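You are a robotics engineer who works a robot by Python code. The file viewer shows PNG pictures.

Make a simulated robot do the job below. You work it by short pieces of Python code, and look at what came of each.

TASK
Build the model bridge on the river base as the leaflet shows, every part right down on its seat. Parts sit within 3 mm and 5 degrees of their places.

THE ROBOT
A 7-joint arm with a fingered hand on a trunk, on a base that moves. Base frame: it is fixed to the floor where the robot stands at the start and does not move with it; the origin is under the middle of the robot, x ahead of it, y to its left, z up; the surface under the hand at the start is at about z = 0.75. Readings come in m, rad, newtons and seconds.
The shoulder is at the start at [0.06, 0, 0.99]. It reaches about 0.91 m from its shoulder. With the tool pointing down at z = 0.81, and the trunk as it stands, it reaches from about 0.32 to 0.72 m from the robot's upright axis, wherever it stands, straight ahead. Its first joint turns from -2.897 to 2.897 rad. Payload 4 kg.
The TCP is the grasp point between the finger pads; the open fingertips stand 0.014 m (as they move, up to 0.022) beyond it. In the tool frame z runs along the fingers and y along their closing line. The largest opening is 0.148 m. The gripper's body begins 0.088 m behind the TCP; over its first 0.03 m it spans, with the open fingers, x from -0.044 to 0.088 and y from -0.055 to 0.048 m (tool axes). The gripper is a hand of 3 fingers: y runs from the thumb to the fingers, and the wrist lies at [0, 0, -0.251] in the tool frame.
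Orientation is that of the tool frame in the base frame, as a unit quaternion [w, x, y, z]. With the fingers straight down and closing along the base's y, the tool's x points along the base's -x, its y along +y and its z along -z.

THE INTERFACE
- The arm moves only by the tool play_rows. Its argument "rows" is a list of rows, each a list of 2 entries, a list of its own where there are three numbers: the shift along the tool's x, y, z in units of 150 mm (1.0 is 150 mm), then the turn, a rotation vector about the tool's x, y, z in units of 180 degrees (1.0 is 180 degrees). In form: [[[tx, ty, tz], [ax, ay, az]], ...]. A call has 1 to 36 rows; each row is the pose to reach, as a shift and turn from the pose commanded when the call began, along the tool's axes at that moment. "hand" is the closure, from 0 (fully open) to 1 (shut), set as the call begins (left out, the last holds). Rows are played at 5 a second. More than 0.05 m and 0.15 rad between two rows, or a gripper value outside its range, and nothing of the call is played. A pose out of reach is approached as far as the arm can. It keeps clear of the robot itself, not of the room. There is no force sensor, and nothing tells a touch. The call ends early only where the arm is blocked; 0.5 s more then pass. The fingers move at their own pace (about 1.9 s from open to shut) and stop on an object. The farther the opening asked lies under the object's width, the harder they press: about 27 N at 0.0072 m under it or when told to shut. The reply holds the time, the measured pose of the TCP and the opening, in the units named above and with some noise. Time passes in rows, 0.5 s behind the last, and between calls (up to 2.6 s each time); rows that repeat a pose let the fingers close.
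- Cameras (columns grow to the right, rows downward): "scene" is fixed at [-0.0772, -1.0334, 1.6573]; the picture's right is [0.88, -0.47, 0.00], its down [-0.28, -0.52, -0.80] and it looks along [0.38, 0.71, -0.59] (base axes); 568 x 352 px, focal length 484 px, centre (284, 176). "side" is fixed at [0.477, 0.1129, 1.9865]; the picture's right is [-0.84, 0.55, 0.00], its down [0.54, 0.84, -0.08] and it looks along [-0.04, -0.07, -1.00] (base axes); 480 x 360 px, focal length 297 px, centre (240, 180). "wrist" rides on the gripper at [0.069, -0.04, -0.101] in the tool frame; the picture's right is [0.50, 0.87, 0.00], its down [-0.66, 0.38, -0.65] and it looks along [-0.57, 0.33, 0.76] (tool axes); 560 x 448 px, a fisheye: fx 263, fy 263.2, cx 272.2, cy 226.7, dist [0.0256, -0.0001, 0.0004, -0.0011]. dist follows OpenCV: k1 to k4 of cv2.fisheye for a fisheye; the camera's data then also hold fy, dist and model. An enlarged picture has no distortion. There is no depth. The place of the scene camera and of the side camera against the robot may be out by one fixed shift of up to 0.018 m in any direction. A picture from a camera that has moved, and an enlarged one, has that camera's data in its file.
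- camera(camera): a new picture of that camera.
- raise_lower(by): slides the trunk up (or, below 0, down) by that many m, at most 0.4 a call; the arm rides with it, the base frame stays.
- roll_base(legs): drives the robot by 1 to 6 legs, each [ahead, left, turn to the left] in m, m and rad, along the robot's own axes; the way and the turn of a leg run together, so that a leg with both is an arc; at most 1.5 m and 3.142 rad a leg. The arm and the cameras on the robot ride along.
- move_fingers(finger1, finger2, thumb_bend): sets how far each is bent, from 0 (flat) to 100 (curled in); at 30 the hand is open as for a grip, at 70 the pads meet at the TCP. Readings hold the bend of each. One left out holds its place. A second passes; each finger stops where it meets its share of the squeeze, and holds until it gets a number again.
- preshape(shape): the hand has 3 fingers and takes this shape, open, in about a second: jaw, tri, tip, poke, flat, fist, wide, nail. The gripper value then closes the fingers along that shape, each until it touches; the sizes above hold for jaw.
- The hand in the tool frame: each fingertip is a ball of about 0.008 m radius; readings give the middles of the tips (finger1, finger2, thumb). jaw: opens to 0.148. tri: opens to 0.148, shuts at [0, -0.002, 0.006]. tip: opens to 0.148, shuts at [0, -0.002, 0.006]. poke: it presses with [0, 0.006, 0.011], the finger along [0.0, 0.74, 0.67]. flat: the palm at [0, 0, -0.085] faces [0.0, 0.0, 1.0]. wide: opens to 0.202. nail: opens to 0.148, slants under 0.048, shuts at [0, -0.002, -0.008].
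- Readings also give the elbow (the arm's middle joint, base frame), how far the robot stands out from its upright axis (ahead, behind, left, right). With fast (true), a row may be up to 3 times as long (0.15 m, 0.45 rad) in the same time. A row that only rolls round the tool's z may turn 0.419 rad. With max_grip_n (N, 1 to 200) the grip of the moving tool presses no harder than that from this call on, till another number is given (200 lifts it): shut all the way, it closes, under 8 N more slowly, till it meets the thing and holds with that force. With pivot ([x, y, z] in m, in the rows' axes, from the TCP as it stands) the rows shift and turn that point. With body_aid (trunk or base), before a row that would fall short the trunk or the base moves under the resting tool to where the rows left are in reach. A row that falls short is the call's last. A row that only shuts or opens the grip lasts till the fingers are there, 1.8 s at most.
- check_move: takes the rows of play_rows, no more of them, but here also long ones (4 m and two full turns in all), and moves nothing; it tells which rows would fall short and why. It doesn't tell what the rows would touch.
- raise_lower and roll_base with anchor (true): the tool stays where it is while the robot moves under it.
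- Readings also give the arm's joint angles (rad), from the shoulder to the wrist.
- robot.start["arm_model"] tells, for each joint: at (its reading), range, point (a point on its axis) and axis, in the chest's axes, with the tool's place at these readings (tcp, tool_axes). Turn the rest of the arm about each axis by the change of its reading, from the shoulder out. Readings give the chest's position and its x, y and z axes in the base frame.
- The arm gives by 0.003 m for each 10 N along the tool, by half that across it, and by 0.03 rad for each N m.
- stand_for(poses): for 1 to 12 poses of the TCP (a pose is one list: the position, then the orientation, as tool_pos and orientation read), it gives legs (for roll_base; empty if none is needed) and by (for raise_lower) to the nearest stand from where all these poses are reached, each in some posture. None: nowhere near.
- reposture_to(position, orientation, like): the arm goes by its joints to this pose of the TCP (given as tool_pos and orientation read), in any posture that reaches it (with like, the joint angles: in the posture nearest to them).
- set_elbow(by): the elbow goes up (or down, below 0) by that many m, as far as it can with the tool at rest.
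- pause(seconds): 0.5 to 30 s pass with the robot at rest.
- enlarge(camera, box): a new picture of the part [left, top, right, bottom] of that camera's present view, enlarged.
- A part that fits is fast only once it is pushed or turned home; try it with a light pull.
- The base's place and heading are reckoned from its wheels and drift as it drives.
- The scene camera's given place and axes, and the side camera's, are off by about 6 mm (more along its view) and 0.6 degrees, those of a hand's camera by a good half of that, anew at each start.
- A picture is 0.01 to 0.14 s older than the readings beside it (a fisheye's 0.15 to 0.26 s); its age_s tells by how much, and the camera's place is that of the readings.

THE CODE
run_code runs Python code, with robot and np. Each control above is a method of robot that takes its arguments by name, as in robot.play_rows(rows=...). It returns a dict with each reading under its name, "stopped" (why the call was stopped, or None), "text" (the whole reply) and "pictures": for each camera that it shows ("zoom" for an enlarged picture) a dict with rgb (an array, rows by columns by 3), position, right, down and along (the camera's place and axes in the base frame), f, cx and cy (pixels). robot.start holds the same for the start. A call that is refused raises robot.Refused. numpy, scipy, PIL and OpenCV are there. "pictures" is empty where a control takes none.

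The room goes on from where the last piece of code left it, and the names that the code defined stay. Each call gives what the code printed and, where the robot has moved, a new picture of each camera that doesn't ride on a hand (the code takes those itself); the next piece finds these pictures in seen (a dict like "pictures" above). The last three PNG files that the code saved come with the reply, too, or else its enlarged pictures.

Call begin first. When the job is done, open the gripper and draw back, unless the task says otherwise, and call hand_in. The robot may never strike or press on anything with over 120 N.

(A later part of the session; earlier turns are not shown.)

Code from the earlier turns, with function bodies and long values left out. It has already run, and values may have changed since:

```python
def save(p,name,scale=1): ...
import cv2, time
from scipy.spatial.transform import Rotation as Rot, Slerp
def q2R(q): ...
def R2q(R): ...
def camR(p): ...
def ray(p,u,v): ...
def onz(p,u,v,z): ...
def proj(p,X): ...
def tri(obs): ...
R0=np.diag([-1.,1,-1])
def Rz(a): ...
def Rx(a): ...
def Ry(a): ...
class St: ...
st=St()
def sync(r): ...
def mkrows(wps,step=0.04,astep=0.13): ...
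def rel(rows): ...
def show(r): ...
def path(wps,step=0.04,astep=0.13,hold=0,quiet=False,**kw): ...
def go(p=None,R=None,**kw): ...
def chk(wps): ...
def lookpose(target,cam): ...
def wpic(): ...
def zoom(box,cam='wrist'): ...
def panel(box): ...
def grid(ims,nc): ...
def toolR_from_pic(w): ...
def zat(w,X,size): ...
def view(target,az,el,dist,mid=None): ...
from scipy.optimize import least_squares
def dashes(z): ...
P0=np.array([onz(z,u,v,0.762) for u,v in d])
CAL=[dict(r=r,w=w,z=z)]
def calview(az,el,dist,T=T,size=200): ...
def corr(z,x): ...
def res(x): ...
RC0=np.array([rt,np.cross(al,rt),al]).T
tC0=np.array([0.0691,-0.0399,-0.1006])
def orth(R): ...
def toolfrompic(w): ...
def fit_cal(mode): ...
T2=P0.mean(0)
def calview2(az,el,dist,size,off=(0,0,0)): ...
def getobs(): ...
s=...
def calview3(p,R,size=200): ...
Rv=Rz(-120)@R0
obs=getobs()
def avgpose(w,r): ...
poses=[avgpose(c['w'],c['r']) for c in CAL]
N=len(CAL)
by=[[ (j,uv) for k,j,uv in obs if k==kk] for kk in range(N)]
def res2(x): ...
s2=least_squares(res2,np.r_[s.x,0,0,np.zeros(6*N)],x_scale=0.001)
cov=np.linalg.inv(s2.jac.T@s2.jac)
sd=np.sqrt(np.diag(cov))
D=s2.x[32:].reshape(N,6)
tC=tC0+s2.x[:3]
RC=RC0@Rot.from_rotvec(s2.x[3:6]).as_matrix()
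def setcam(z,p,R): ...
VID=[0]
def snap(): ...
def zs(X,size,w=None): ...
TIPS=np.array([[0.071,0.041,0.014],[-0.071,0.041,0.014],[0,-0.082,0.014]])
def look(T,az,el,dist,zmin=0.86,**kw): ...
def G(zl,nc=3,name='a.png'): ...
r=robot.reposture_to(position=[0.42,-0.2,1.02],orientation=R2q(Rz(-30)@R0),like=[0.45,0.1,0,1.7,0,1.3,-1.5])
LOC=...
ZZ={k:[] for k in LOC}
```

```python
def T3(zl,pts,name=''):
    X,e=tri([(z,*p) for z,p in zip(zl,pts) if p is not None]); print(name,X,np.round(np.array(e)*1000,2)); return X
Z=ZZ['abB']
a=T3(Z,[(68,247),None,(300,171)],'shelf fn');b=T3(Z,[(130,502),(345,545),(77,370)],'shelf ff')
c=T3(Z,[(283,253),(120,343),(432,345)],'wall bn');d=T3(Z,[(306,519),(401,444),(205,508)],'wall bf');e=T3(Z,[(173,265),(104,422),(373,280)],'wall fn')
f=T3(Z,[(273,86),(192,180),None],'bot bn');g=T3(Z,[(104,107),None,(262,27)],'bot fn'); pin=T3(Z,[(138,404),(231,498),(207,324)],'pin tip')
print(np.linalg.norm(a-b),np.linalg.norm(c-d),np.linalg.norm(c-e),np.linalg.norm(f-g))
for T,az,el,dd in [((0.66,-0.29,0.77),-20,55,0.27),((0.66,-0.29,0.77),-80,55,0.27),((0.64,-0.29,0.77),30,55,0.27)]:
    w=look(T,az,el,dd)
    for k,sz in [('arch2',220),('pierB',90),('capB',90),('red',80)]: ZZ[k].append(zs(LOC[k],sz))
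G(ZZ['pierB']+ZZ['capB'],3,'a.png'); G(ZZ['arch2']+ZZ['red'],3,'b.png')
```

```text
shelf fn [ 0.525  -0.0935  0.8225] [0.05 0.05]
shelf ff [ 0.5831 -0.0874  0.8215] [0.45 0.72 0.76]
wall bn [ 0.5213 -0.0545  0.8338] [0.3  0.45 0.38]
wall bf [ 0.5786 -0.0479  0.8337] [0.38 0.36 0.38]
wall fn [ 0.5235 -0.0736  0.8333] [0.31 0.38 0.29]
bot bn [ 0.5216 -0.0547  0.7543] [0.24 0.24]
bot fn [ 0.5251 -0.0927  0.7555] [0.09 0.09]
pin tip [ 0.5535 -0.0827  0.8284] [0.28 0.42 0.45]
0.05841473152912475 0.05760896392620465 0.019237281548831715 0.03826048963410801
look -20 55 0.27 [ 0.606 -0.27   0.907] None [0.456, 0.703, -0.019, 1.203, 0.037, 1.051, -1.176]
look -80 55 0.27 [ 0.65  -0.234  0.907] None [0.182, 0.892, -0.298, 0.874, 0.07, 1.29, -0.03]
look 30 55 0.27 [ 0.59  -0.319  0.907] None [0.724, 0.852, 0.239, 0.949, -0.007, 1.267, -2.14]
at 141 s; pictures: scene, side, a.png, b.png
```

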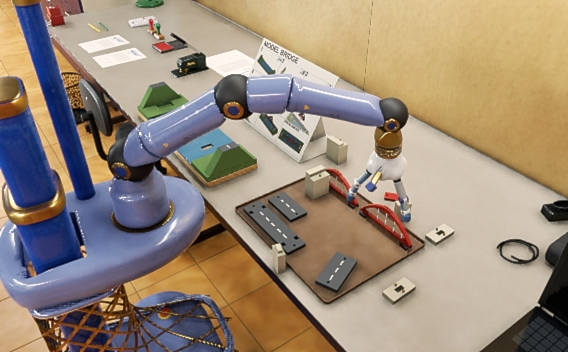

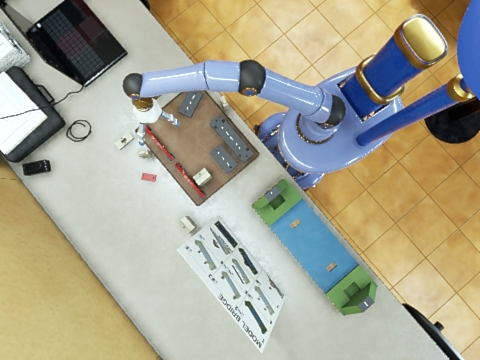

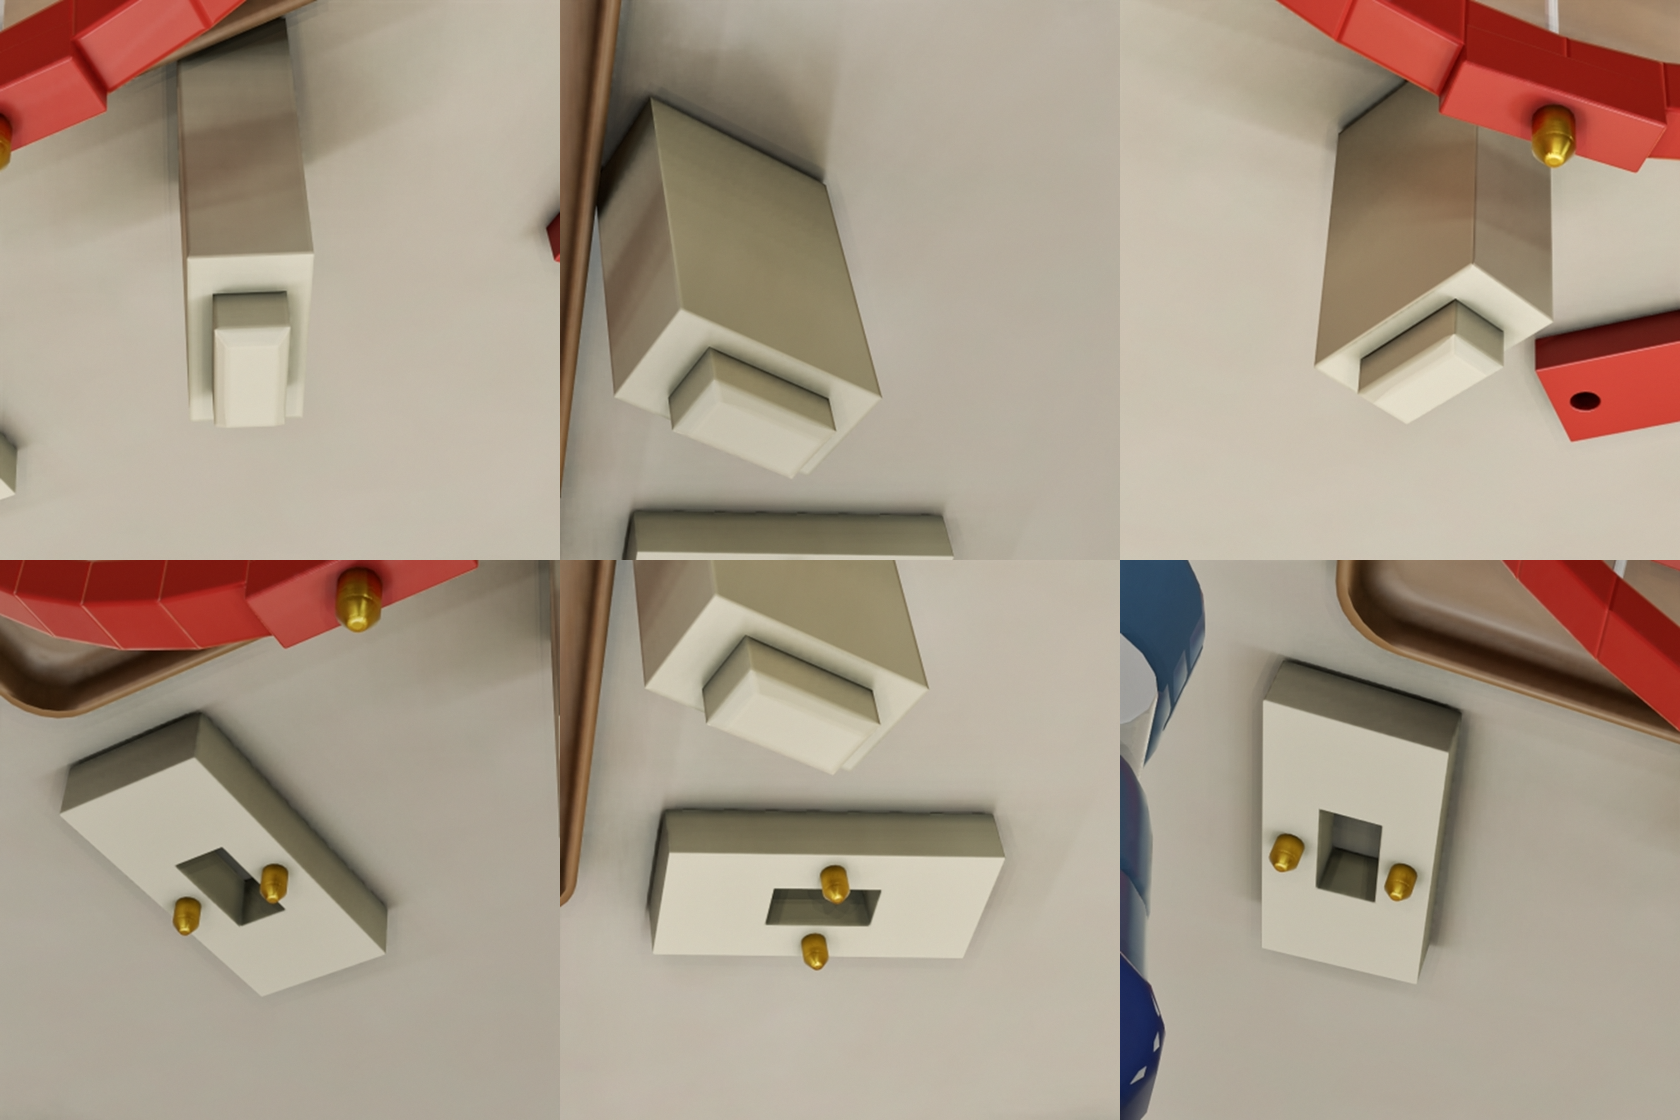

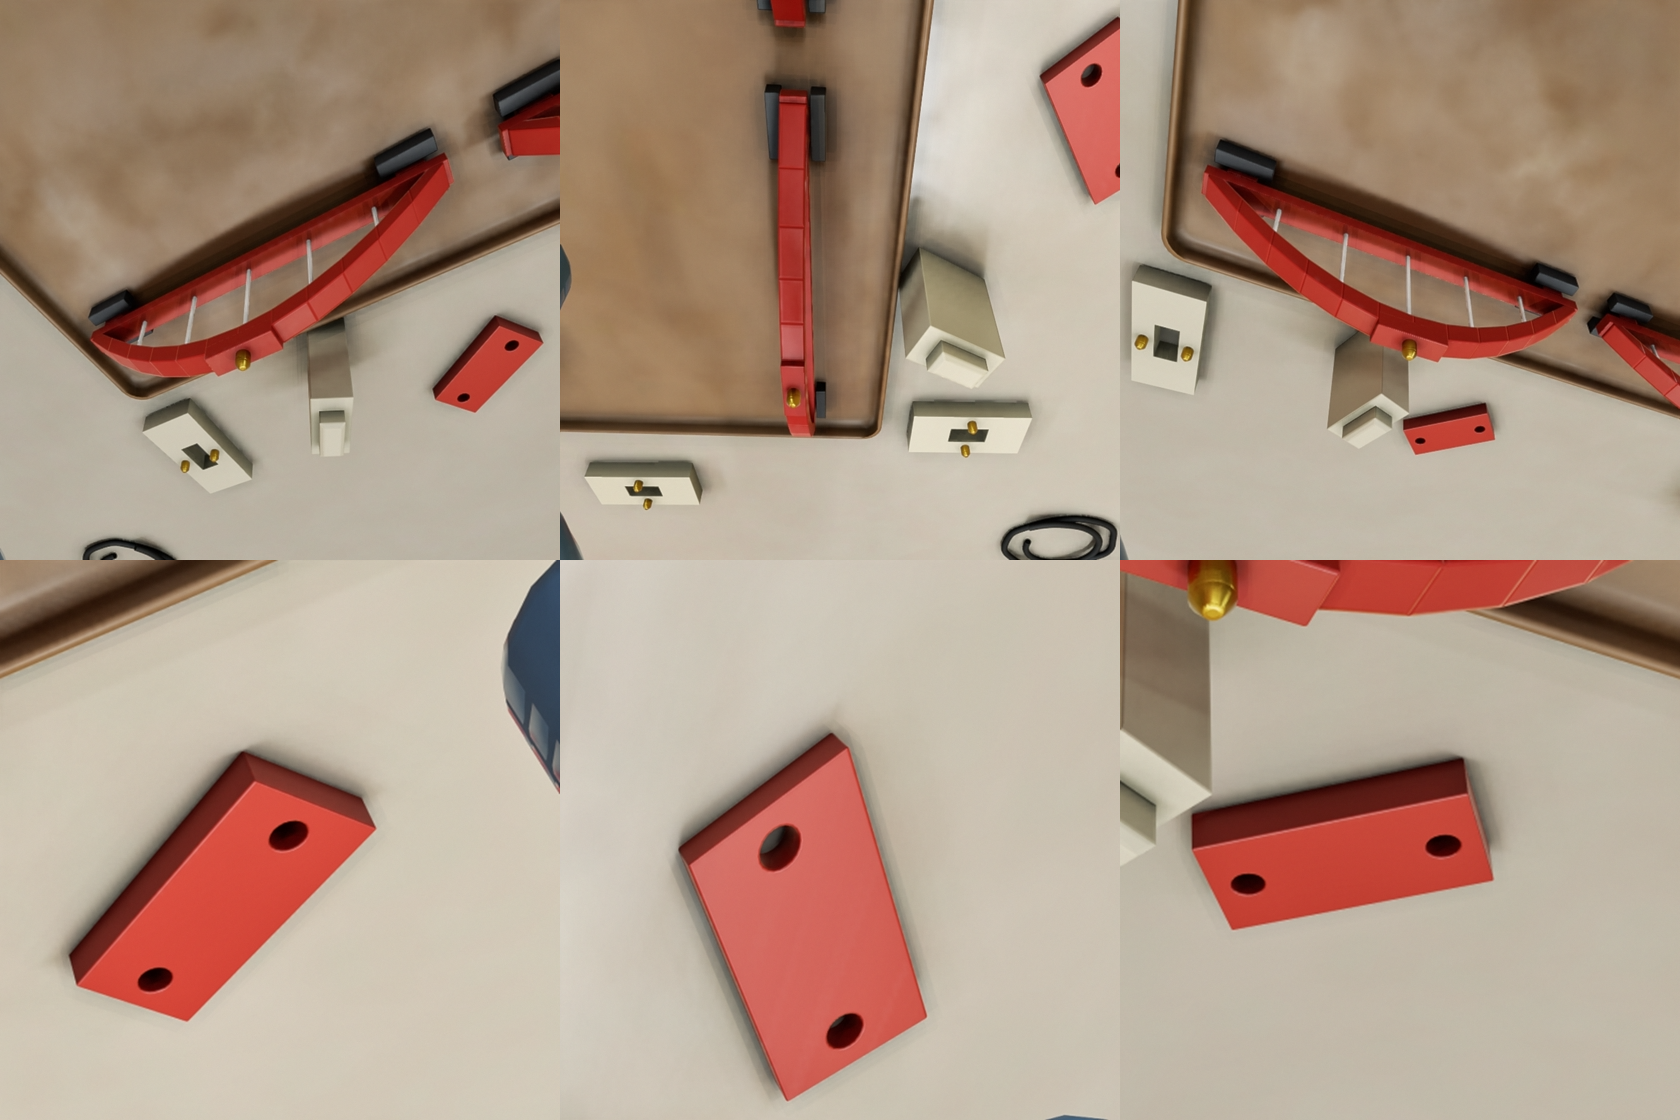

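```python
Z=ZZ['pierB']
a=T3(Z,[(313,253),(122,310),(352,264)],'pier top n+');b=T3(Z,[(188,258),(55,397),(195,366)],'pier top n-');c=T3(Z,[(302,416),(321,396),(432,320)],'top f+')
T3(Z,[(287,292),(149,348),(336,300)],'ten bot n+');T3(Z,[(285,18),(92,98),None],'bot n+');T3(Z,[(279,345),(160,401),(336,350)],'ten top')
print(np.linalg.norm(a-b),np.linalg.norm(a-c))
Z=ZZ['capB']
a=T3(Z,[(196,197),(109,292),(328,191)],'cap n+');b=T3(Z,[(61,253),(93,393),(143,139)],'n-');c=T3(Z,[(386,393),(444,297),(297,423)],'f+');d=T3(Z,[(263,435),(403,398),(142,387)],'f-')
T3(Z,[(203,152),(105,250),(341,151)],'bot'); p1=T3(Z,[(273,339),(277,338),(278,336)],'pin+');p2=T3(Z,[(186,371),(256,405),(164,306)],'pin-')
s1=T3(Z,[(222,287),(213,329),(262,266)],'slot n+');s3=T3(Z,[(176,305),(205,365),(199,249)],'slot n-');s4=T3(Z,[(242,365),(309,365),(196,327)],'slot f-')
print(np.linalg.norm(a-b),np.linalg.norm(a-c),np.linalg.norm(p1-p2),np.linalg.norm(s1-s3),np.linalg.norm(s3-s4))
Z=ZZ['red']
a=T3(Z,[(254,222),(132,307),(347,234)],'red a');b=T3(Z,[(376,268),(290,187),(373,320)],'b');c=T3(Z,[(187,461),(367,457),(112,369)],'c');d=T3(Z,[(78,425),(227,540),(73,289)],'d')
h1=T3(Z,[(288,275),(220,287),(323,285)],'h1');h2=T3(Z,[(155,419),(285,470),(128,323)],'h2')
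print(np.linalg.norm(a-b),np.linalg.norm(a-d),np.linalg.norm(h1-h2))
Z=ZZ['arch2']
T3(Z,[(243,367),(233,403),(290,357)],'arch pin');T3(Z,[(453,179),(248,104),(456,312)],'end+ top');T3(Z,[(445,154),(220,91),(453,302)],'end+ near');T3(Z,[(92,334),None,(89,167)],'end- near');T3(Z,[(277,329),(221,365),(327,346)],'crown n+');T3(Z,[(205,358),(222,415),(256,322)],'crown n-')
go([0.5,-0.1,1.0])
ZZ['base']=[]
for T,az,el,dd in [((0.35,0.27,0.79),90,65,0.3),((0.35,0.25,0.79),20,62,0.3),((0.33,0.25,0.79),-70,62,0.3)]:
    w=look(T,az,el,dd,zmin=0.9); ZZ['base'].append(zs(T,220))
G(ZZ['base'])
```

```text
pier top n+ [ 0.6901 -0.2734  0.7999] [6.75 3.6  4.86]
pier top n- [ 0.6867 -0.2922  0.813 ] [ 9.77 10.82 20.1 ]
top f+ [ 0.7035 -0.2687  0.8178] [ 9.64 12.48 19.87]
ten bot n+ [ 0.6936 -0.2766  0.8056] [4.   2.23 2.82]
bot n+ [ 0.6831 -0.2659  0.7507] [0.09 0.09]
ten top [ 0.6936 -0.2775  0.8175] [2.8  1.37 1.93]
0.023133197930007347 0.022886266895426027
cap n+ [ 0.7072 -0.3716  0.7629] [0.5  0.28 0.26]
n- [ 0.7123 -0.4069  0.763 ] [0.32 0.18 0.17]
f+ [ 0.7817 -0.3607  0.7631] [0.43 0.27 0.17]
f- [ 0.7869 -0.396   0.7632] [0.26 0.07 0.19]
bot [ 0.7072 -0.3717  0.7496] [0.53 0.21 0.35]
pin+ [ 0.7451 -0.3716  0.7713] [0.61 0.35 0.28]
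pin- [ 0.7482 -0.395   0.7714] [0.63 0.23 0.43]
slot n+ [ 0.7336 -0.3791  0.7636] [0.33 0.29 0.08]
slot n- [ 0.7357 -0.3919  0.7633] [0.3  0.19 0.15]
slot f- [ 0.7602 -0.3882  0.763 ] [0.41 0.26 0.21]
0.03563151662447514 0.07531555390855635 0.023658850961481428 0.012948269966208941 0.02480179151059078
red a [ 0.711  -0.1897  0.7592] [0.19 0.11 0.18]
b [ 0.7309 -0.1678  0.759 ] [0.2  0.13 0.09]
c [ 0.7731 -0.207   0.759 ] [0.26 0.27 0.01]
d [ 0.7528 -0.2285  0.7593] [0.33 0.36 0.1 ]
h1 [ 0.7265 -0.184   0.759 ] [0.25 0.3  0.07]
h2 [ 0.7573 -0.2124  0.7589] [0.25 0.28 0.03]
0.02958889060166387 0.0569633740805618 0.041950616474387595
arch pin [ 0.6297 -0.2968  0.8361] [0.44 0.52 0.1 ]
end+ top [ 0.6205 -0.206   0.7689] [1.58 3.47 4.74]
end+ near [ 0.6135 -0.2072  0.764 ] [0.53 0.78 0.74]
end- near [ 0.6351 -0.3876  0.7676] [0.32 0.32]
crown n+ [ 0.6235 -0.2822  0.8283] [1.18 0.76 0.88]
crown n- [ 0.6261 -0.3128  0.8285] [0.73 0.9  0.87]
t 143.3 pos [ 0.4996 -0.1014  0.9989] err mm [-0.4 -1.4 -1.1] rot err deg [-0.08 -0.11 -0.24] w 0.1472 bend [30.0, 30.0, 30.0] stopped None
look 90 65 0.3 [0.35  0.225 0.962] None [0.042, 0.086, 0.726, 1.957, -0.042, 1.11, -1.92]
look 20 62 0.3 [0.299 0.232 0.96 ] None [0.003, -0.098, 0.745, 2.128, 0.047, 1.025, -0.681]
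look -70 62 0.3 [0.312 0.301 0.96 ] None [-0.211, 0.243, 0.812, 1.836, -0.248, 1.194, 1.288]
at 152 s; pictures: scene, side, a.png
```

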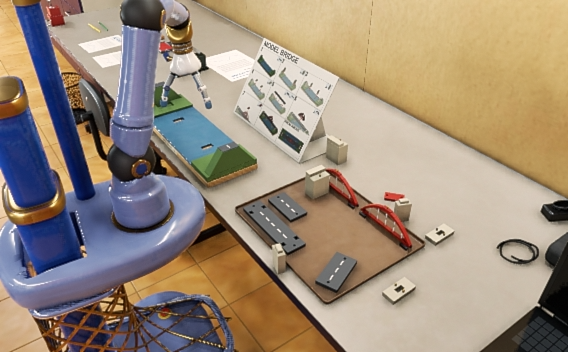

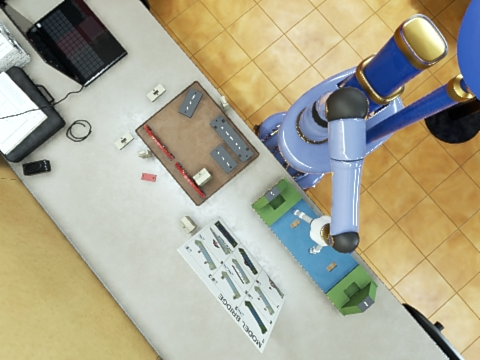

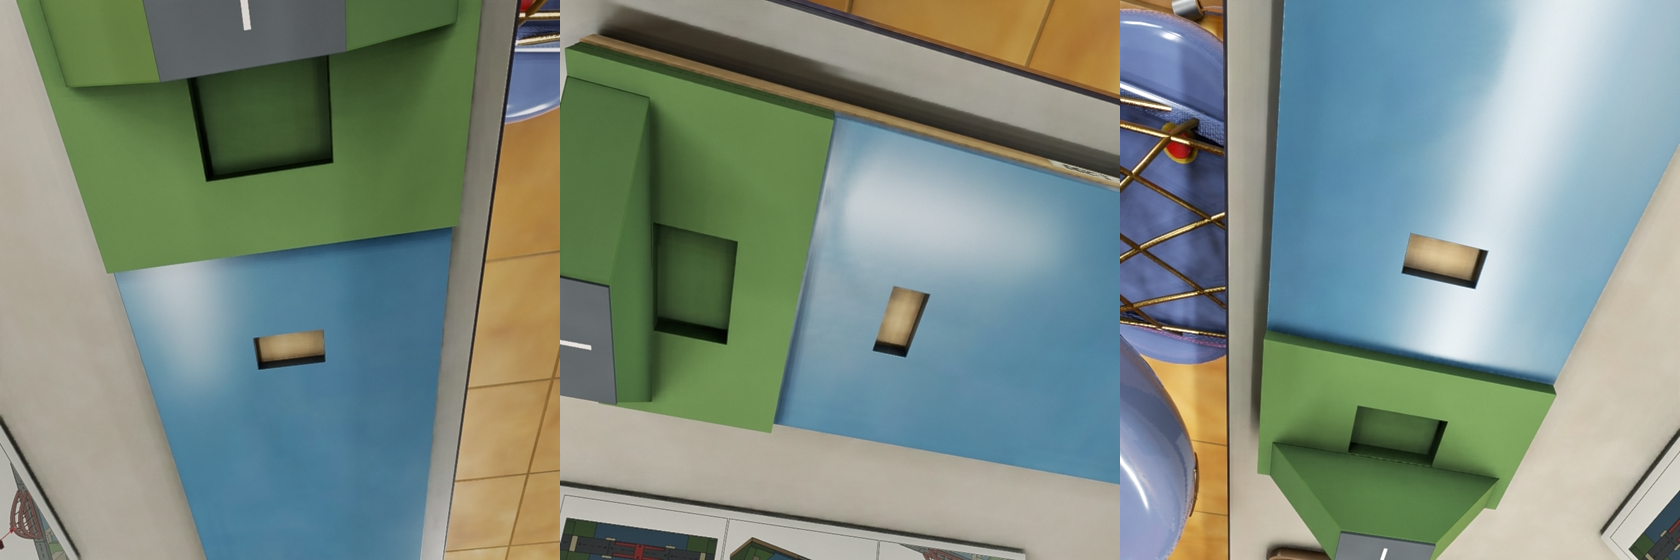

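```python
Z=ZZ['pierB']
a=T3(Z,[(313,253),(122,310),(432,320)],'pier top n+');b=T3(Z,[(188,258),(55,397),(352,264)],'pier top n-');c=T3(Z,[(302,416),(321,396),None],'top f+');d=T3(Z,[(191,419),None,(195,366)],'top f-')
t1=T3(Z,[(287,292),(149,348),(383,331)],'ten bot n+');t2=T3(Z,[(213,295),(109,398),(336,300)],'ten bot n-');T3(Z,[(279,345),(160,401),None],'ten top')
print(np.linalg.norm(a-b),np.linalg.norm(a-c),np.linalg.norm(t1-t2))
Z=ZZ['base']
A1=T3(Z,[(207,181),(167,344),(328,421)],'ab +x+y');A2=T3(Z,[(332,162),(177,241),(238,406)],'ab -x+y');A3=T3(Z,[None,(94,224),(229,452)],'ab -x-y')
B1=T3(Z,[(254,338),(313,350),(355,289)],'p +x-y');B2=T3(Z,[(324,330),(334,286),(282,272)],'p -x-y');B3=T3(Z,[(258,369),(347,357),(368,250)],'p +x+y');B4=T3(Z,[(325,361),(369,294),(291,233)],'p -x+y')
K1=T3(Z,[(108,273),(212,432),(437,394)],'bank+');K2=T3(Z,[(453,227),(274,119),(144,340)],'bank-');D1=T3(Z,[(159,81),(57,404),(312,547)],'road+');D2=T3(Z,[(346,51),(49,286),(220,531)],'road-')
n=np.linalg.norm; print(n(A1-A2),n(A2-A3),n(B1-B2),n(B1-B3),n(K1-K2),n(D1-D2),np.degrees(np.arctan2(*(K1-K2)[1::-1])))
ZZ['base2']=[]
for T,az,el,dd in [((0.30,0.57,0.79),90,60,0.3),((0.30,0.56,0.79),30,60,0.3),((0.30,0.56,0.79),150,60,0.3)]:
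    w=look(T,az,el,dd,zmin=0.9); ZZ['base2'].append(zs(T,220))
G(ZZ['base2'])
```

```text
pier top n+ [ 0.683  -0.2659  0.8119] [0.18 0.08 0.11]
pier top n- [ 0.677  -0.2848  0.8121] [0.15 0.11 0.07]
top f+ [ 0.7208 -0.2776  0.812 ] [0.35 0.35]
top f- [ 0.715  -0.2966  0.8119] [0.14 0.14]
ten bot n+ [ 0.6893 -0.2721  0.8124] [0.28 0.15 0.16]
ten bot n- [ 0.6858 -0.2832  0.8126] [0.24 0.21 0.03]
ten top [ 0.6907 -0.2743  0.8223] [0.15 0.15]
0.01979778315352586 0.039499847062574873 0.011739316527686925
ab +x+y [0.3825 0.1968 0.7905] [0.67 1.   0.7 ]
ab -x+y [0.3247 0.1892 0.7908] [0.97 1.24 0.69]
ab -x-y [0.3304 0.1489 0.7895] [0.59 0.59]
p +x-y [0.363  0.2791 0.7817] [0.91 1.31 0.8 ]
p -x-y [0.3227 0.2743 0.7816] [1.   1.26 0.69]
p +x+y [0.3609 0.3    0.7808] [0.84 1.07 0.54]
p -x+y [0.3206 0.2944 0.781 ] [1.07 1.2  0.37]
bank+ [0.4372 0.2385 0.7901] [0.85 1.19 0.64]
bank- [0.262  0.2165 0.7907] [2.25 1.96 0.9 ]
road+ [0.3864 0.1551 0.8603] [1.27 0.79 0.85]
road- [0.3297 0.1481 0.8584] [0.56 0.72 0.42]
0.05829147815833766 0.040803715005489835 0.04055353905439553 0.021081505615506854 0.17660520834121526 0.05711904426317923 7.164254649685653
look 90 60 0.3 [0.3   0.51  0.958] None [-0.506, 0.888, 1.229, 1.227, -0.826, 1.431, -1.025]
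look 30 60 0.3 [0.248 0.53  0.958] None [-0.728, 0.785, 1.005, 1.215, -0.744, 1.422, 0.094]
look 150 60 0.3 [0.352 0.53  0.958] None [-0.665, 1.11, 1.299, 0.717, -0.963, 1.716, -2.286]
at 164 s; pictures: scene, side, a.png
```

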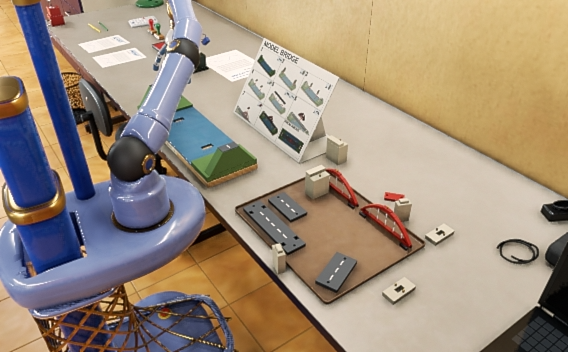

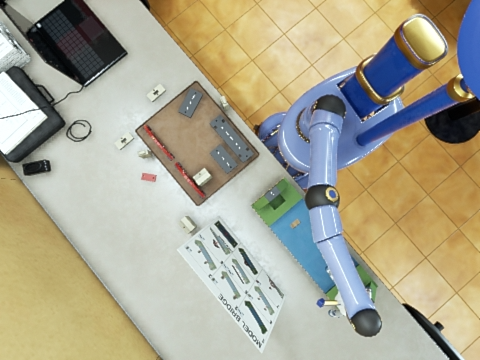

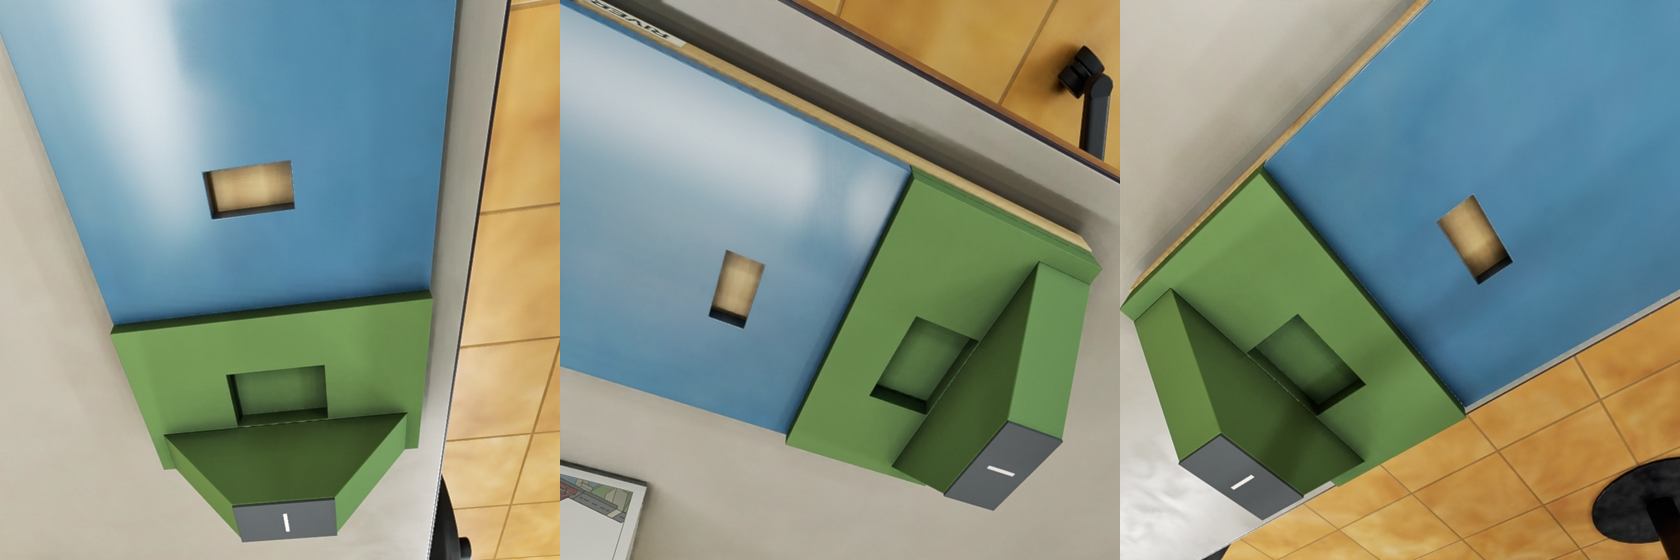

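```python
Z=ZZ['base2']
E1=T3(Z,[(202,172),(149,316),(353,194)],'p +x-y');E2=T3(Z,[(295,208),(205,264),(357,284)],'p -x+y')
F1=T3(Z,[(226,374),(309,395),(178,314)],'ab +x-y');F2=T3(Z,[(325,365),(357,316),(246,384)],'ab -x-y');H1=T3(Z,[(234,506),(384,495),(101,434)],'road+');H2=T3(Z,[(335,500),(449,421),(183,496)],'road-')
pc1=(B1+B4)/2;pc2=(E1+E2)/2; print(n(pc1-pc2),(pc1+pc2)/2,np.degrees(np.arctan2(*(pc2-pc1)[1::-1]))-90,n((F1+F2)/2-(A1+A2)/2),n((H1+H2)/2-(D1+D2)/2))
src=r'''
def rect(cx,cy,w,l,z):
    c=[(cx-w/2,cy-l/2,z),(cx+w/2,cy-l/2,z),(cx+w/2,cy+l/2,z),(cx-w/2,cy+l/2,z)]
    return [(c[i],c[(i+1)%4]) for i in range(4)]
def verts(cx,cy,w,l,z0,z1):
    return [((cx+a*w/2,cy+b*l/2,z0),(cx+a*w/2,cy+b*l/2,z1)) for a in(-1,1) for b in(-1,1)]
def boxe(cx,cy,w,l,z0,z1,bot=True,top=True):
    return (rect(cx,cy,w,l,z0) if bot else [])+(rect(cx,cy,w,l,z1) if top else [])+verts(cx,cy,w,l,z0,z1)
def circ(cx,cy,r,z,k=16):
    a=np.linspace(0,2*np.pi,k+1); r=r*1.0/np.cos(np.pi/k)
    c=[(cx+r*np.cos(t),cy+r*np.sin(t),z) for t in a]; return [(c[i],c[i+1]) for i in range(k)]
def B(cx,cy,w,l,z0,z1): return ((cx-w/2,cy-l/2,z0),(cx+w/2,cy+l/2,z1))
class Obj:
    # model units: mm ; pose: m
    def __init__(s,kind,p,R,frame='world',name=''):
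        s.kind=kind; s.p=np.array(p,float); s.R=np.array(R,float); s.frame=frame; s.name=name or kind
    def copy(s): return Obj(s.kind,s.p,s.R,s.frame,s.name)
    def yaw(s): return np.degrees(np.arctan2(s.R[1,0],s.R[0,0]))
    def tilt(s): return np.degrees([-s.R[1,2],s.R[0,2]])
    def __repr__(s): return f'{s.name}[{s.frame}] p={np.round(s.p*1000,2)} yaw={s.yaw():.2f} tilt={np.round(s.tilt(),2)}'
    def at(s,x): return s.p+s.R@np.array(x,float)/1000
def wpose(o,z,p=None,R=None):
    p=o.p if p is None else p; R=o.R if R is None else R
    if o.frame=='tool': return z['tp']+z['tR']@p,z['tR']@R
    return p,R
def occluded(X,z,objs,eps=0.25):
    c=np.array(z['position']); occ=np.zeros(len(X),bool)
    for o in objs:
        p,R=wpose(o,z); Xl=(X-p)@R*1000; cl=(c-p)@R*1000; d=cl-Xl
        d=np.where(np.abs(d)<1e-9,1e-9,d)
        for lo,hi in MODEL[o.kind](DIM[o.kind])[1]:
            lo=np.array(lo)+eps; hi=np.array(hi)-eps
            t1=(lo-Xl)/d; t2=(hi-Xl)/d
            tn=np.minimum(t1,t2).max(1); tf=np.maximum(t1,t2).min(1)
            occ|=(tn<tf)&(tf>0)&(tn<1)
    return occ
def fingmask(z,uv,X):
    if 'tips' not in z or z['tips'] is None: return np.zeros(len(uv),bool)
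    c=np.array(z['position']); occ=np.zeros(len(X),bool); d=X-c; L=np.linalg.norm(d,axis=1); d=d/L[:,None]
    for t in z['tips']:
        t=np.array(t); u=t[:2]/np.linalg.norm(t[:2])
        for k,rad in [(0,.0095),(.006,.0095),(.012,.0095),(.018,.010),(.024,.011),(.032,.011),(.04,.011)]:
            q=z['tp']+z['tR']@(t+np.array([0,0,-k])); s_=(q-c)@d.T
            dist=np.linalg.norm(c+d*s_[:,None]-q,axis=1); occ|=(dist<rad)&(s_<L+0.004)
    return occ
def samples(o,z,objs,sp=7):
    E=np.array(MODEL[o.kind](DIM[o.kind])[0],float)/1000; p,R=wpose(o,z)
    W=E@R.T+p; dep=(W-np.array(z['position']))@np.array(z['along'])
    a=proj(z,W[:,0]);b=proj(z,W[:,1]); L=np.linalg.norm(a-b,axis=1); idx=[];ts=[]
    for i in range(len(E)):
        if dep[i].min()<0.02: continue
        if L[i]<2*sp+2: t=np.array([0.5])
        else:
            k=min(int((L[i]-8)/sp),300); t=(4+(L[i]-8)*(np.arange(k)+0.5)/k)/L[i]
        idx+=[i]*len(t); ts+=list(t)
    idx=np.array(idx,int);ts=np.array(ts)
    if len(idx)==0: return idx,ts,np.zeros((0,2)),np.zeros((0,2))
    X=W[idx,0]+(W[idx,1]-W[idx,0])*ts[:,None]; uv=proj(z,X)
    tg=(b-a)[idx]/np.maximum(L[idx,None],1e-9); h,w=z['rgb'].shape[:2]
    ok=(uv[:,0]>6)&(uv[:,0]<w-6)&(uv[:,1]>6)&(uv[:,1]<h-6)
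    ok[ok]&=~occluded(X[ok],z,objs); ok[ok]&=~fingmask(z,uv[ok],X[ok])
    return idx[ok],ts[ok],uv[ok],tg[ok]
def search(z,uv,tg,rng,thr=2.0):
    if 'g' not in z: z['g']=cv2.GaussianBlur(np.asarray(z['rgb']).astype('float32'),(0,0),0.7)
    nr=np.stack([-tg[:,1],tg[:,0]],1); s_=np.arange(-rng-2,rng+2.01,0.5); prof=0
    for k in(-2,-1,0,1,2):
        P=uv[:,None]+nr[:,None]*s_[None,:,None]+tg[:,None]*k-0.5
        prof=prof+cv2.remap(z['g'],P[...,0].astype('float32'),P[...,1].astype('float32'),cv2.INTER_LINEAR,borderMode=cv2.BORDER_REPLICATE)/5
    g=np.linalg.norm(prof[:,2:]-prof[:,:-2],axis=2); s1=s_[1:-1]
    pk=np.zeros_like(g,bool); pk[:,1:-1]=(g[:,1:-1]>=g[:,2:])&(g[:,1:-1]>g[:,:-2])
    sc=np.sqrt(g)*np.exp(-0.5*(s1/(rng*0.8))**2)*pk*(g>thr); j=sc.argmax(1); ar=np.arange(len(j)); ok=sc[ar,j]>0
    j=np.clip(j,1,g.shape[1]-2); a,b,c=g[ar,j-1],g[ar,j],g[ar,j+1]
    off=s1[j]+0.5*np.clip(0.5*(a-c)/np.where(np.abs(a-2*b+c)<1e-6,-1e-6,a-2*b+c),-1,1)
    return uv+nr*off[:,None],nr,ok,np.clip(b/15,0.15,1)**0.5
PLANAR=(0.02,0.02,0.003,1e-5,1e-5,0.2); FLAT=(0.02,0.02,1e-6,1e-6,1e-6,0.2); FREE=(0.02,0.02,0.02,0.1,0.1,0.2)
def efit(objs,zl,free,dims=(),rngs=(14,9,6,4,3,3),vprior=(0.0005,0.001),others=(),verbose=True,sig=1.5):
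    """free: list of prior sigmas (6) per obj or None. dims: list of (kind,key). per-view corrections apply to world objs."""
    vids=sorted({z['vid'] for z in zl}) if vprior else []
    fo=[i for i,f in enumerate(free) if f is not None]
    p0=[(o.p.copy(),o.R.copy()) for o in objs]; d0=[DIM[k][q] for k,q in dims]
    t0={id(z):(z['tp'].copy(),z['tR'].copy()) for z in zl}
    sg=np.concatenate([np.array(free[i],float) for i in fo]+[np.full(len(dims),3.0)]+[np.repeat(vprior,3) for v in vids])
    x=np.zeros(len(sg)); no=6*len(fo); nd=len(dims)
    def apply(x):
        x=x*sg
        for k,i in enumerate(fo):
            objs[i].p=p0[i][0]+x[6*k:6*k+3]; objs[i].R=Rot.from_rotvec(x[6*k+3:6*k+6]).as_matrix()@p0[i][1]
        for k,(a,b) in enumerate(dims): DIM[a][b]=d0[k]+x[no+k]
        for z in zl:
            if vids:
                k=no+nd+6*vids.index(z['vid']); p,R=t0[id(z)]; p=p+x[k:k+3]; R=Rot.from_rotvec(x[k+3:k+6]).as_matrix()@R
                z['tp'],z['tR']=p,R; z['position']=p+R@tC; z['right'],z['down'],z['along']=(R@RC).T
    for rng in rngs:
        M=[]
        for z in zl:
            for oi,o in enumerate(objs):
                idx,ts,uv,tg=samples(o,z,list(objs)+list(others))
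                if len(idx)==0: continue
                q,nr,ok,wt=search(z,uv,tg,rng); M.append((z,oi,idx[ok],ts[ok],q[ok],nr[ok],wt[ok]))
        def raw(x):
            apply(x); Es=[np.array(MODEL[o.kind](DIM[o.kind])[0],float)/1000 for o in objs]; out=[]
            for z,oi,idx,ts,q,nr,wt in M:
                p,R=wpose(objs[oi],z); E=Es[oi]; X=(E[idx,0]+(E[idx,1]-E[idx,0])*ts[:,None])@R.T+p
                out.append(((proj(z,X)-q)*nr).sum(1) if len(idx) else np.zeros(0))
            return np.concatenate(out)
        W=np.concatenate([m[6] for m in M]); c=max(rng/4,0.6)
        r0=raw(x); J=np.zeros((len(r0),len(x)))
        for k in range(len(x)):
            h=min(1.0,(1e-2 if no<=k<no+nd else 1e-5)/sg[k]); xx=x.copy(); xx[k]+=h; J[:,k]=(raw(xx)-r0)/h
        dx=np.zeros(len(x))
        for it in range(15):
            r=r0+J@dx; w=W**2/(1+(r/c)**2)**(1 if it<5 else 2)/sig**2
            H=J.T@(J*w[:,None])+np.eye(len(x)); dx=-np.linalg.solve(H,J.T@(w*r0)+x)
        x=x+dx; r=raw(x)
    sd=np.sqrt(np.diag(np.linalg.inv(H)))*sg; k=0
    for z in zl: z['M']=[]
    for m in M:
        m[0]['M'].append((m[4],r[k:k+len(m[2])])); k+=len(m[2])
    if verbose:
        print(f'fit n={len(r)} inl={np.mean(np.abs(r)<1):.2f} med={np.median(np.abs(r)):.2f}px')
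        for k,i in enumerate(fo): print('  ',objs[i],'sd',np.round(sd[6*k:6*k+3]*1000,2),np.round(np.degrees(sd[6*k+3:6*k+6]),2))
        if dims: print('  ',{f'{a}.{b}':(round(DIM[a][b],2),round(sd[no+k],2)) for k,(a,b) in enumerate(dims)})
        if vids: print('   view shifts mm',np.round((x*sg)[no+nd:].reshape(-1,6)[:,:3]*1000,1).tolist())
    return r
def overlay(objs,zl,name='a.png',nc=3,others=(),scale=1):
    ims=[]
    for z in zl:
        im=cv2.resize(np.asarray(z['rgb']).astype('uint8'),None,fx=scale,fy=scale,interpolation=cv2.INTER_CUBIC).copy()
        for k,o in enumerate(objs):
            idx,ts,uv,tg=samples(o,z,list(objs)+list(others),sp=5)
            col=[(255,0,255),(0,255,255),(255,255,0),(0,255,0)][k%4]
            for u in uv: cv2.circle(im,(int((u[0]*scale-0.5)*16),int((u[1]*scale-0.5)*16)),14,col,-1,cv2.LINE_AA,4)
        ims.append(im)
    grid(ims,nc).save(name)
'''
exec(src)
DIM={};MODEL={}
DIM['ab']=dict(w=57.5,l=38.5,h=68.,hw=79.,t=19.)
def m_ab(d): # wall at -y (the back), pin on the +y side
    w,l,h,hw,t=d['w'],d['l'],d['h'],d['hw'],d['t']; yb=-l/2; yf=yb+t
    E=rect(0,0,w,l,0)+rect(0,yb+t/2,w,t,hw)+[((-w/2,l/2,h),(w/2,l/2,h)),((-w/2,yf,h),(w/2,yf,h))]
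    for a in(-w/2,w/2): E+=[((a,yb,0),(a,yb,hw)),((a,l/2,0),(a,l/2,h)),((a,yf,h),(a,yf,hw)),((a,yf,h),(a,l/2,h))]
    return E,[B(0,0,w,l,0,h),B(0,yb+t/2,w,t,0,hw),B(0,10.5,6,6,h-1,h+8)]
MODEL['ab']=m_ab
DIM['pier']=dict(w=39.5,l=19.8,h=62.,tw=23.5,tl=11.7,th=7.)
def m_pier(d):
    return boxe(0,0,d['w'],d['l'],0,d['h'])+boxe(0,0,d['tw'],d['tl'],d['h'],d['h']+d['th'],top=False),[B(0,0,d['w'],d['l'],0,d['h']),B(0,0,d['tw'],d['tl'],d['h']-1,d['h']+d['th']+1)]
MODEL['pier']=m_pier
DIM['cap']=dict(w=75.4,l=35.6,h=13.,sw=24.8,sl=13.)
def m_cap(d): return boxe(0,0,d['w'],d['l'],0,d['h'])+rect(0,0,d['sw'],d['sl'],d['h']),[B(0,0,d['w'],d['l'],0,d['h']),B(0,11.8,6,6,12,21),B(0,-11.8,6,6,12,21)]
MODEL['cap']=m_cap
DIM['red']=dict(w=57.,l=29.6,h=9.,s=42.,r=3.5)
def m_red(d): return boxe(0,0,d['w'],d['l'],0,d['h'])+circ(d['s']/2,0,d['r'],d['h'])+circ(-d['s']/2,0,d['r'],d['h']),[B(0,0,d['w'],d['l'],0,d['h'])]
MODEL['red']=m_red
DIM['base']=dict(W=176.,zw=31.,zb=40.,zr=109.,yp=107.,pw=40.8,pl=21.,ya=222.,aw=58.5,al=40.,yk=166.,yr=244.,rw=57.,ye=279.)
def m_base(d):
    E=[];O=[]
    for s_ in(-1,1):
        E+=rect(0,s_*d['yp'],d['pw'],d['pl'],d['zw'])+rect(0,s_*d['ya'],d['aw'],d['al'],d['zb'])+rect(0,s_*(d['yk']+d['ye'])/2,d['W'],d['ye']-d['yk'],d['zb'])+rect(0,s_*(d['yr']+d['ye'])/2,d['rw'],d['ye']-d['yr'],d['zr'])
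        E+=[((s_*d['W']/2,-d['yk'],d['zw']),(s_*d['W']/2,d['yk'],d['zw']))]
        O+=[B(0,s_*(d['yk']+d['ye'])/2,d['W'],d['ye']-d['yk'],0,d['zb'])]
        for k in range(6): O+=[B(0,s_*(d['yr']+d['ye'])/2,d['rw']+(156-d['rw'])*k/6,d['ye']-d['yr'],0,d['zr']-(d['zr']-d['zb'])*k/6)]
    return E,O+[B(0,0,d['W'],2*d['ye'],0,d['zw'])]
MODEL['base']=m_base
```

```text
p +x-y [0.3363 0.4974 0.7797] [0.11 0.02 0.11]
p -x+y [0.2931 0.5132 0.7789] [0.56 0.68 0.51]
ab +x-y [0.3322 0.6028 0.7895] [0.11 0.23 0.17]
ab -x-y [0.2737 0.5962 0.7892] [0.57 0.28 0.35]
road+ [0.3265 0.6444 0.8579] [0.64 0.4  0.42]
road- [0.2692 0.6382 0.8578] [0.83 0.42 0.46]
0.22029482175288473 [0.3282 0.396  0.7803] 7.063661372332788 0.4096453749293758 0.4934010899182569
at 164 s; pictures: none, as the robot has not moved
```

```python
DIM['base'].update(yp=110.,ya=225.,yr=246.5,yk=169.,ye=281.,zw=30.,zb=40.)
base=Obj('base',[0.3282,0.396,0.75],Rz(7.1))
zl=ZZ['base']+ZZ['base2']
efit([base],zl,[(0.01,0.01,1e-6,1e-6,1e-6,0.1)],dims=[('base',k) for k in DIM['base']],rngs=(12,9,6,4,3,3))
overlay([base],zl,'a.png')
abB=Obj('ab',[0.552,-0.071,0.7545],Rz(186.5),name='abB'); abA=Obj('ab',[0.68,0.07,0.75],Rz(-83),name='abA')
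efit([abB],ZZ['abB'],[PLANAR],dims=[('ab',k) for k in DIM['ab']])
pierB=Obj('pier',[0.699,-0.2812,0.75],Rz(-17.3),name='pierB'); capB=Obj('cap',[0.747,-0.3838,0.75],Rz(8.3),name='capB'); red=Obj('red',[0.742,-0.198,0.75],Rz(-42.8))
efit([pierB,capB,red],ZZ['pierB']+ZZ['capB']+ZZ['red'],[FLAT]*3,dims=[(a,k) for a in('pier','cap','red') for k in DIM[a]])
overlay([abB,pierB,capB,red],ZZ['abB']+ZZ['pierB']+ZZ['capB'],'b.png')
```

```text
fit n=1985 inl=0.97 med=0.11px
   base[world] p=[328.42 395.94 750.  ] yaw=7.03 tilt=[-0.  0.] sd [0.23 0.24 0.  ] [0.   0.   0.03]
   {'base.W': (np.float64(177.48), np.float64(0.31)), 'base.zw': (np.float64(30.95), np.float64(0.53)), 'base.zb': (np.float64(40.82), np.float64(0.51)), 'base.zr': (np.float64(109.68), np.float64(0.42)), 'base.yp': (np.float64(110.0), np.float64(0.23)), 'base.pw': (np.float64(41.14), np.float64(0.28)), 'base.pl': (np.float64(20.96), np.float64(0.16)), 'base.ya': (np.float64(224.72), np.float64(0.31)), 'base.aw': (np.float64(58.84), np.float64(0.2)), 'base.al': (np.float64(40.52), np.float64(0.2)), 'base.yk': (np.float64(169.97), np.float64(0.24)), 'base.yr': (np.float64(246.34), np.float64(0.32)), 'base.rw': (np.float64(57.73), np.float64(0.23)), 'base.ye': (np.float64(279.15), np.float64(0.42))}
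   view shifts mm [[-0.1, -0.8, -0.9], [0.3, 0.4, 0.4], [-0.5, 0.4, 0.2], [0.6, -0.1, -0.1], [0.1, 0.1, 0.3], [-0.4, 0.0, 0.0]]
fit n=848 inl=0.94 med=0.19px
   abB[world] p=[552.09 -70.87 755.46] yaw=-173.89 tilt=[0. 0.] sd [0.34 0.3  0.75] [0.   0.   0.06]
   {'ab.w': (np.float64(57.99), np.float64(0.16)), 'ab.l': (np.float64(40.06), np.float64(0.12)), 'ab.h': (np.float64(66.43), np.float64(0.24)), 'ab.hw': (np.float64(78.26), np.float64(0.27)), 'ab.t': (np.float64(19.94), np.float64(0.07))}
   view shifts mm [[0.1, 0.2, -0.2], [-0.3, -0.0, 0.3], [0.2, -0.2, -0.1]]
fit n=2304 inl=0.89 med=0.20px
   pierB[world] p=[ 698.55 -281.24  750.  ] yaw=-17.33 tilt=[-0.  0.] sd [0.35 0.3  0.  ] [0.   0.   0.07]
   capB[world] p=[ 746.51 -383.49  750.  ] yaw=8.23 tilt=[-0. -0.] sd [0.39 0.34 0.  ] [0.   0.   0.07]
   red[world] p=[ 741.65 -198.43  750.  ] yaw=-42.68 tilt=[ 0. -0.] sd [0.38 0.31 0.  ] [0.   0.   0.07]
   {'pier.w': (np.float64(39.74), np.float64(0.07)), 'pier.l': (np.float64(20.0), np.float64(0.05)), 'pier.h': (np.float64(62.53), np.float64(0.11)), 'pier.tw': (np.float64(23.43), np.float64(0.12)), 'pier.tl': (np.float64(11.46), np.float64(0.1)), 'pier.th': (np.float64(7.0), np.float64(3.0)), 'cap.w': (np.float64(75.55), np.float64(0.12)), 'cap.l': (np.float64(35.79), np.float64(0.07)), 'cap.h': (np.float64(14.12), np.float64(0.07)), 'cap.sw': (np.float64(24.75), np.float64(0.16)), 'cap.sl': (np.float64(12.9), np.float64(0.11)), 'red.w': (np.float64(57.68), np.float64(0.09)), 'red.l': (np.float64(29.61), np.float64(0.06)), 'red.h': (np.float64(9.62), np.float64(0.06)), 'red.s': (np.float64(41.87), np.float64(0.11)), 'red.r': (np.float64(3.6), np.float64(0.04))}
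   view shifts mm [[-0.1, -0.1, -0.1], [-0.1, -0.3, 0.5], [0.2, 0.5, -0.0]]
at 164 s; pictures: a.png, b.png
```

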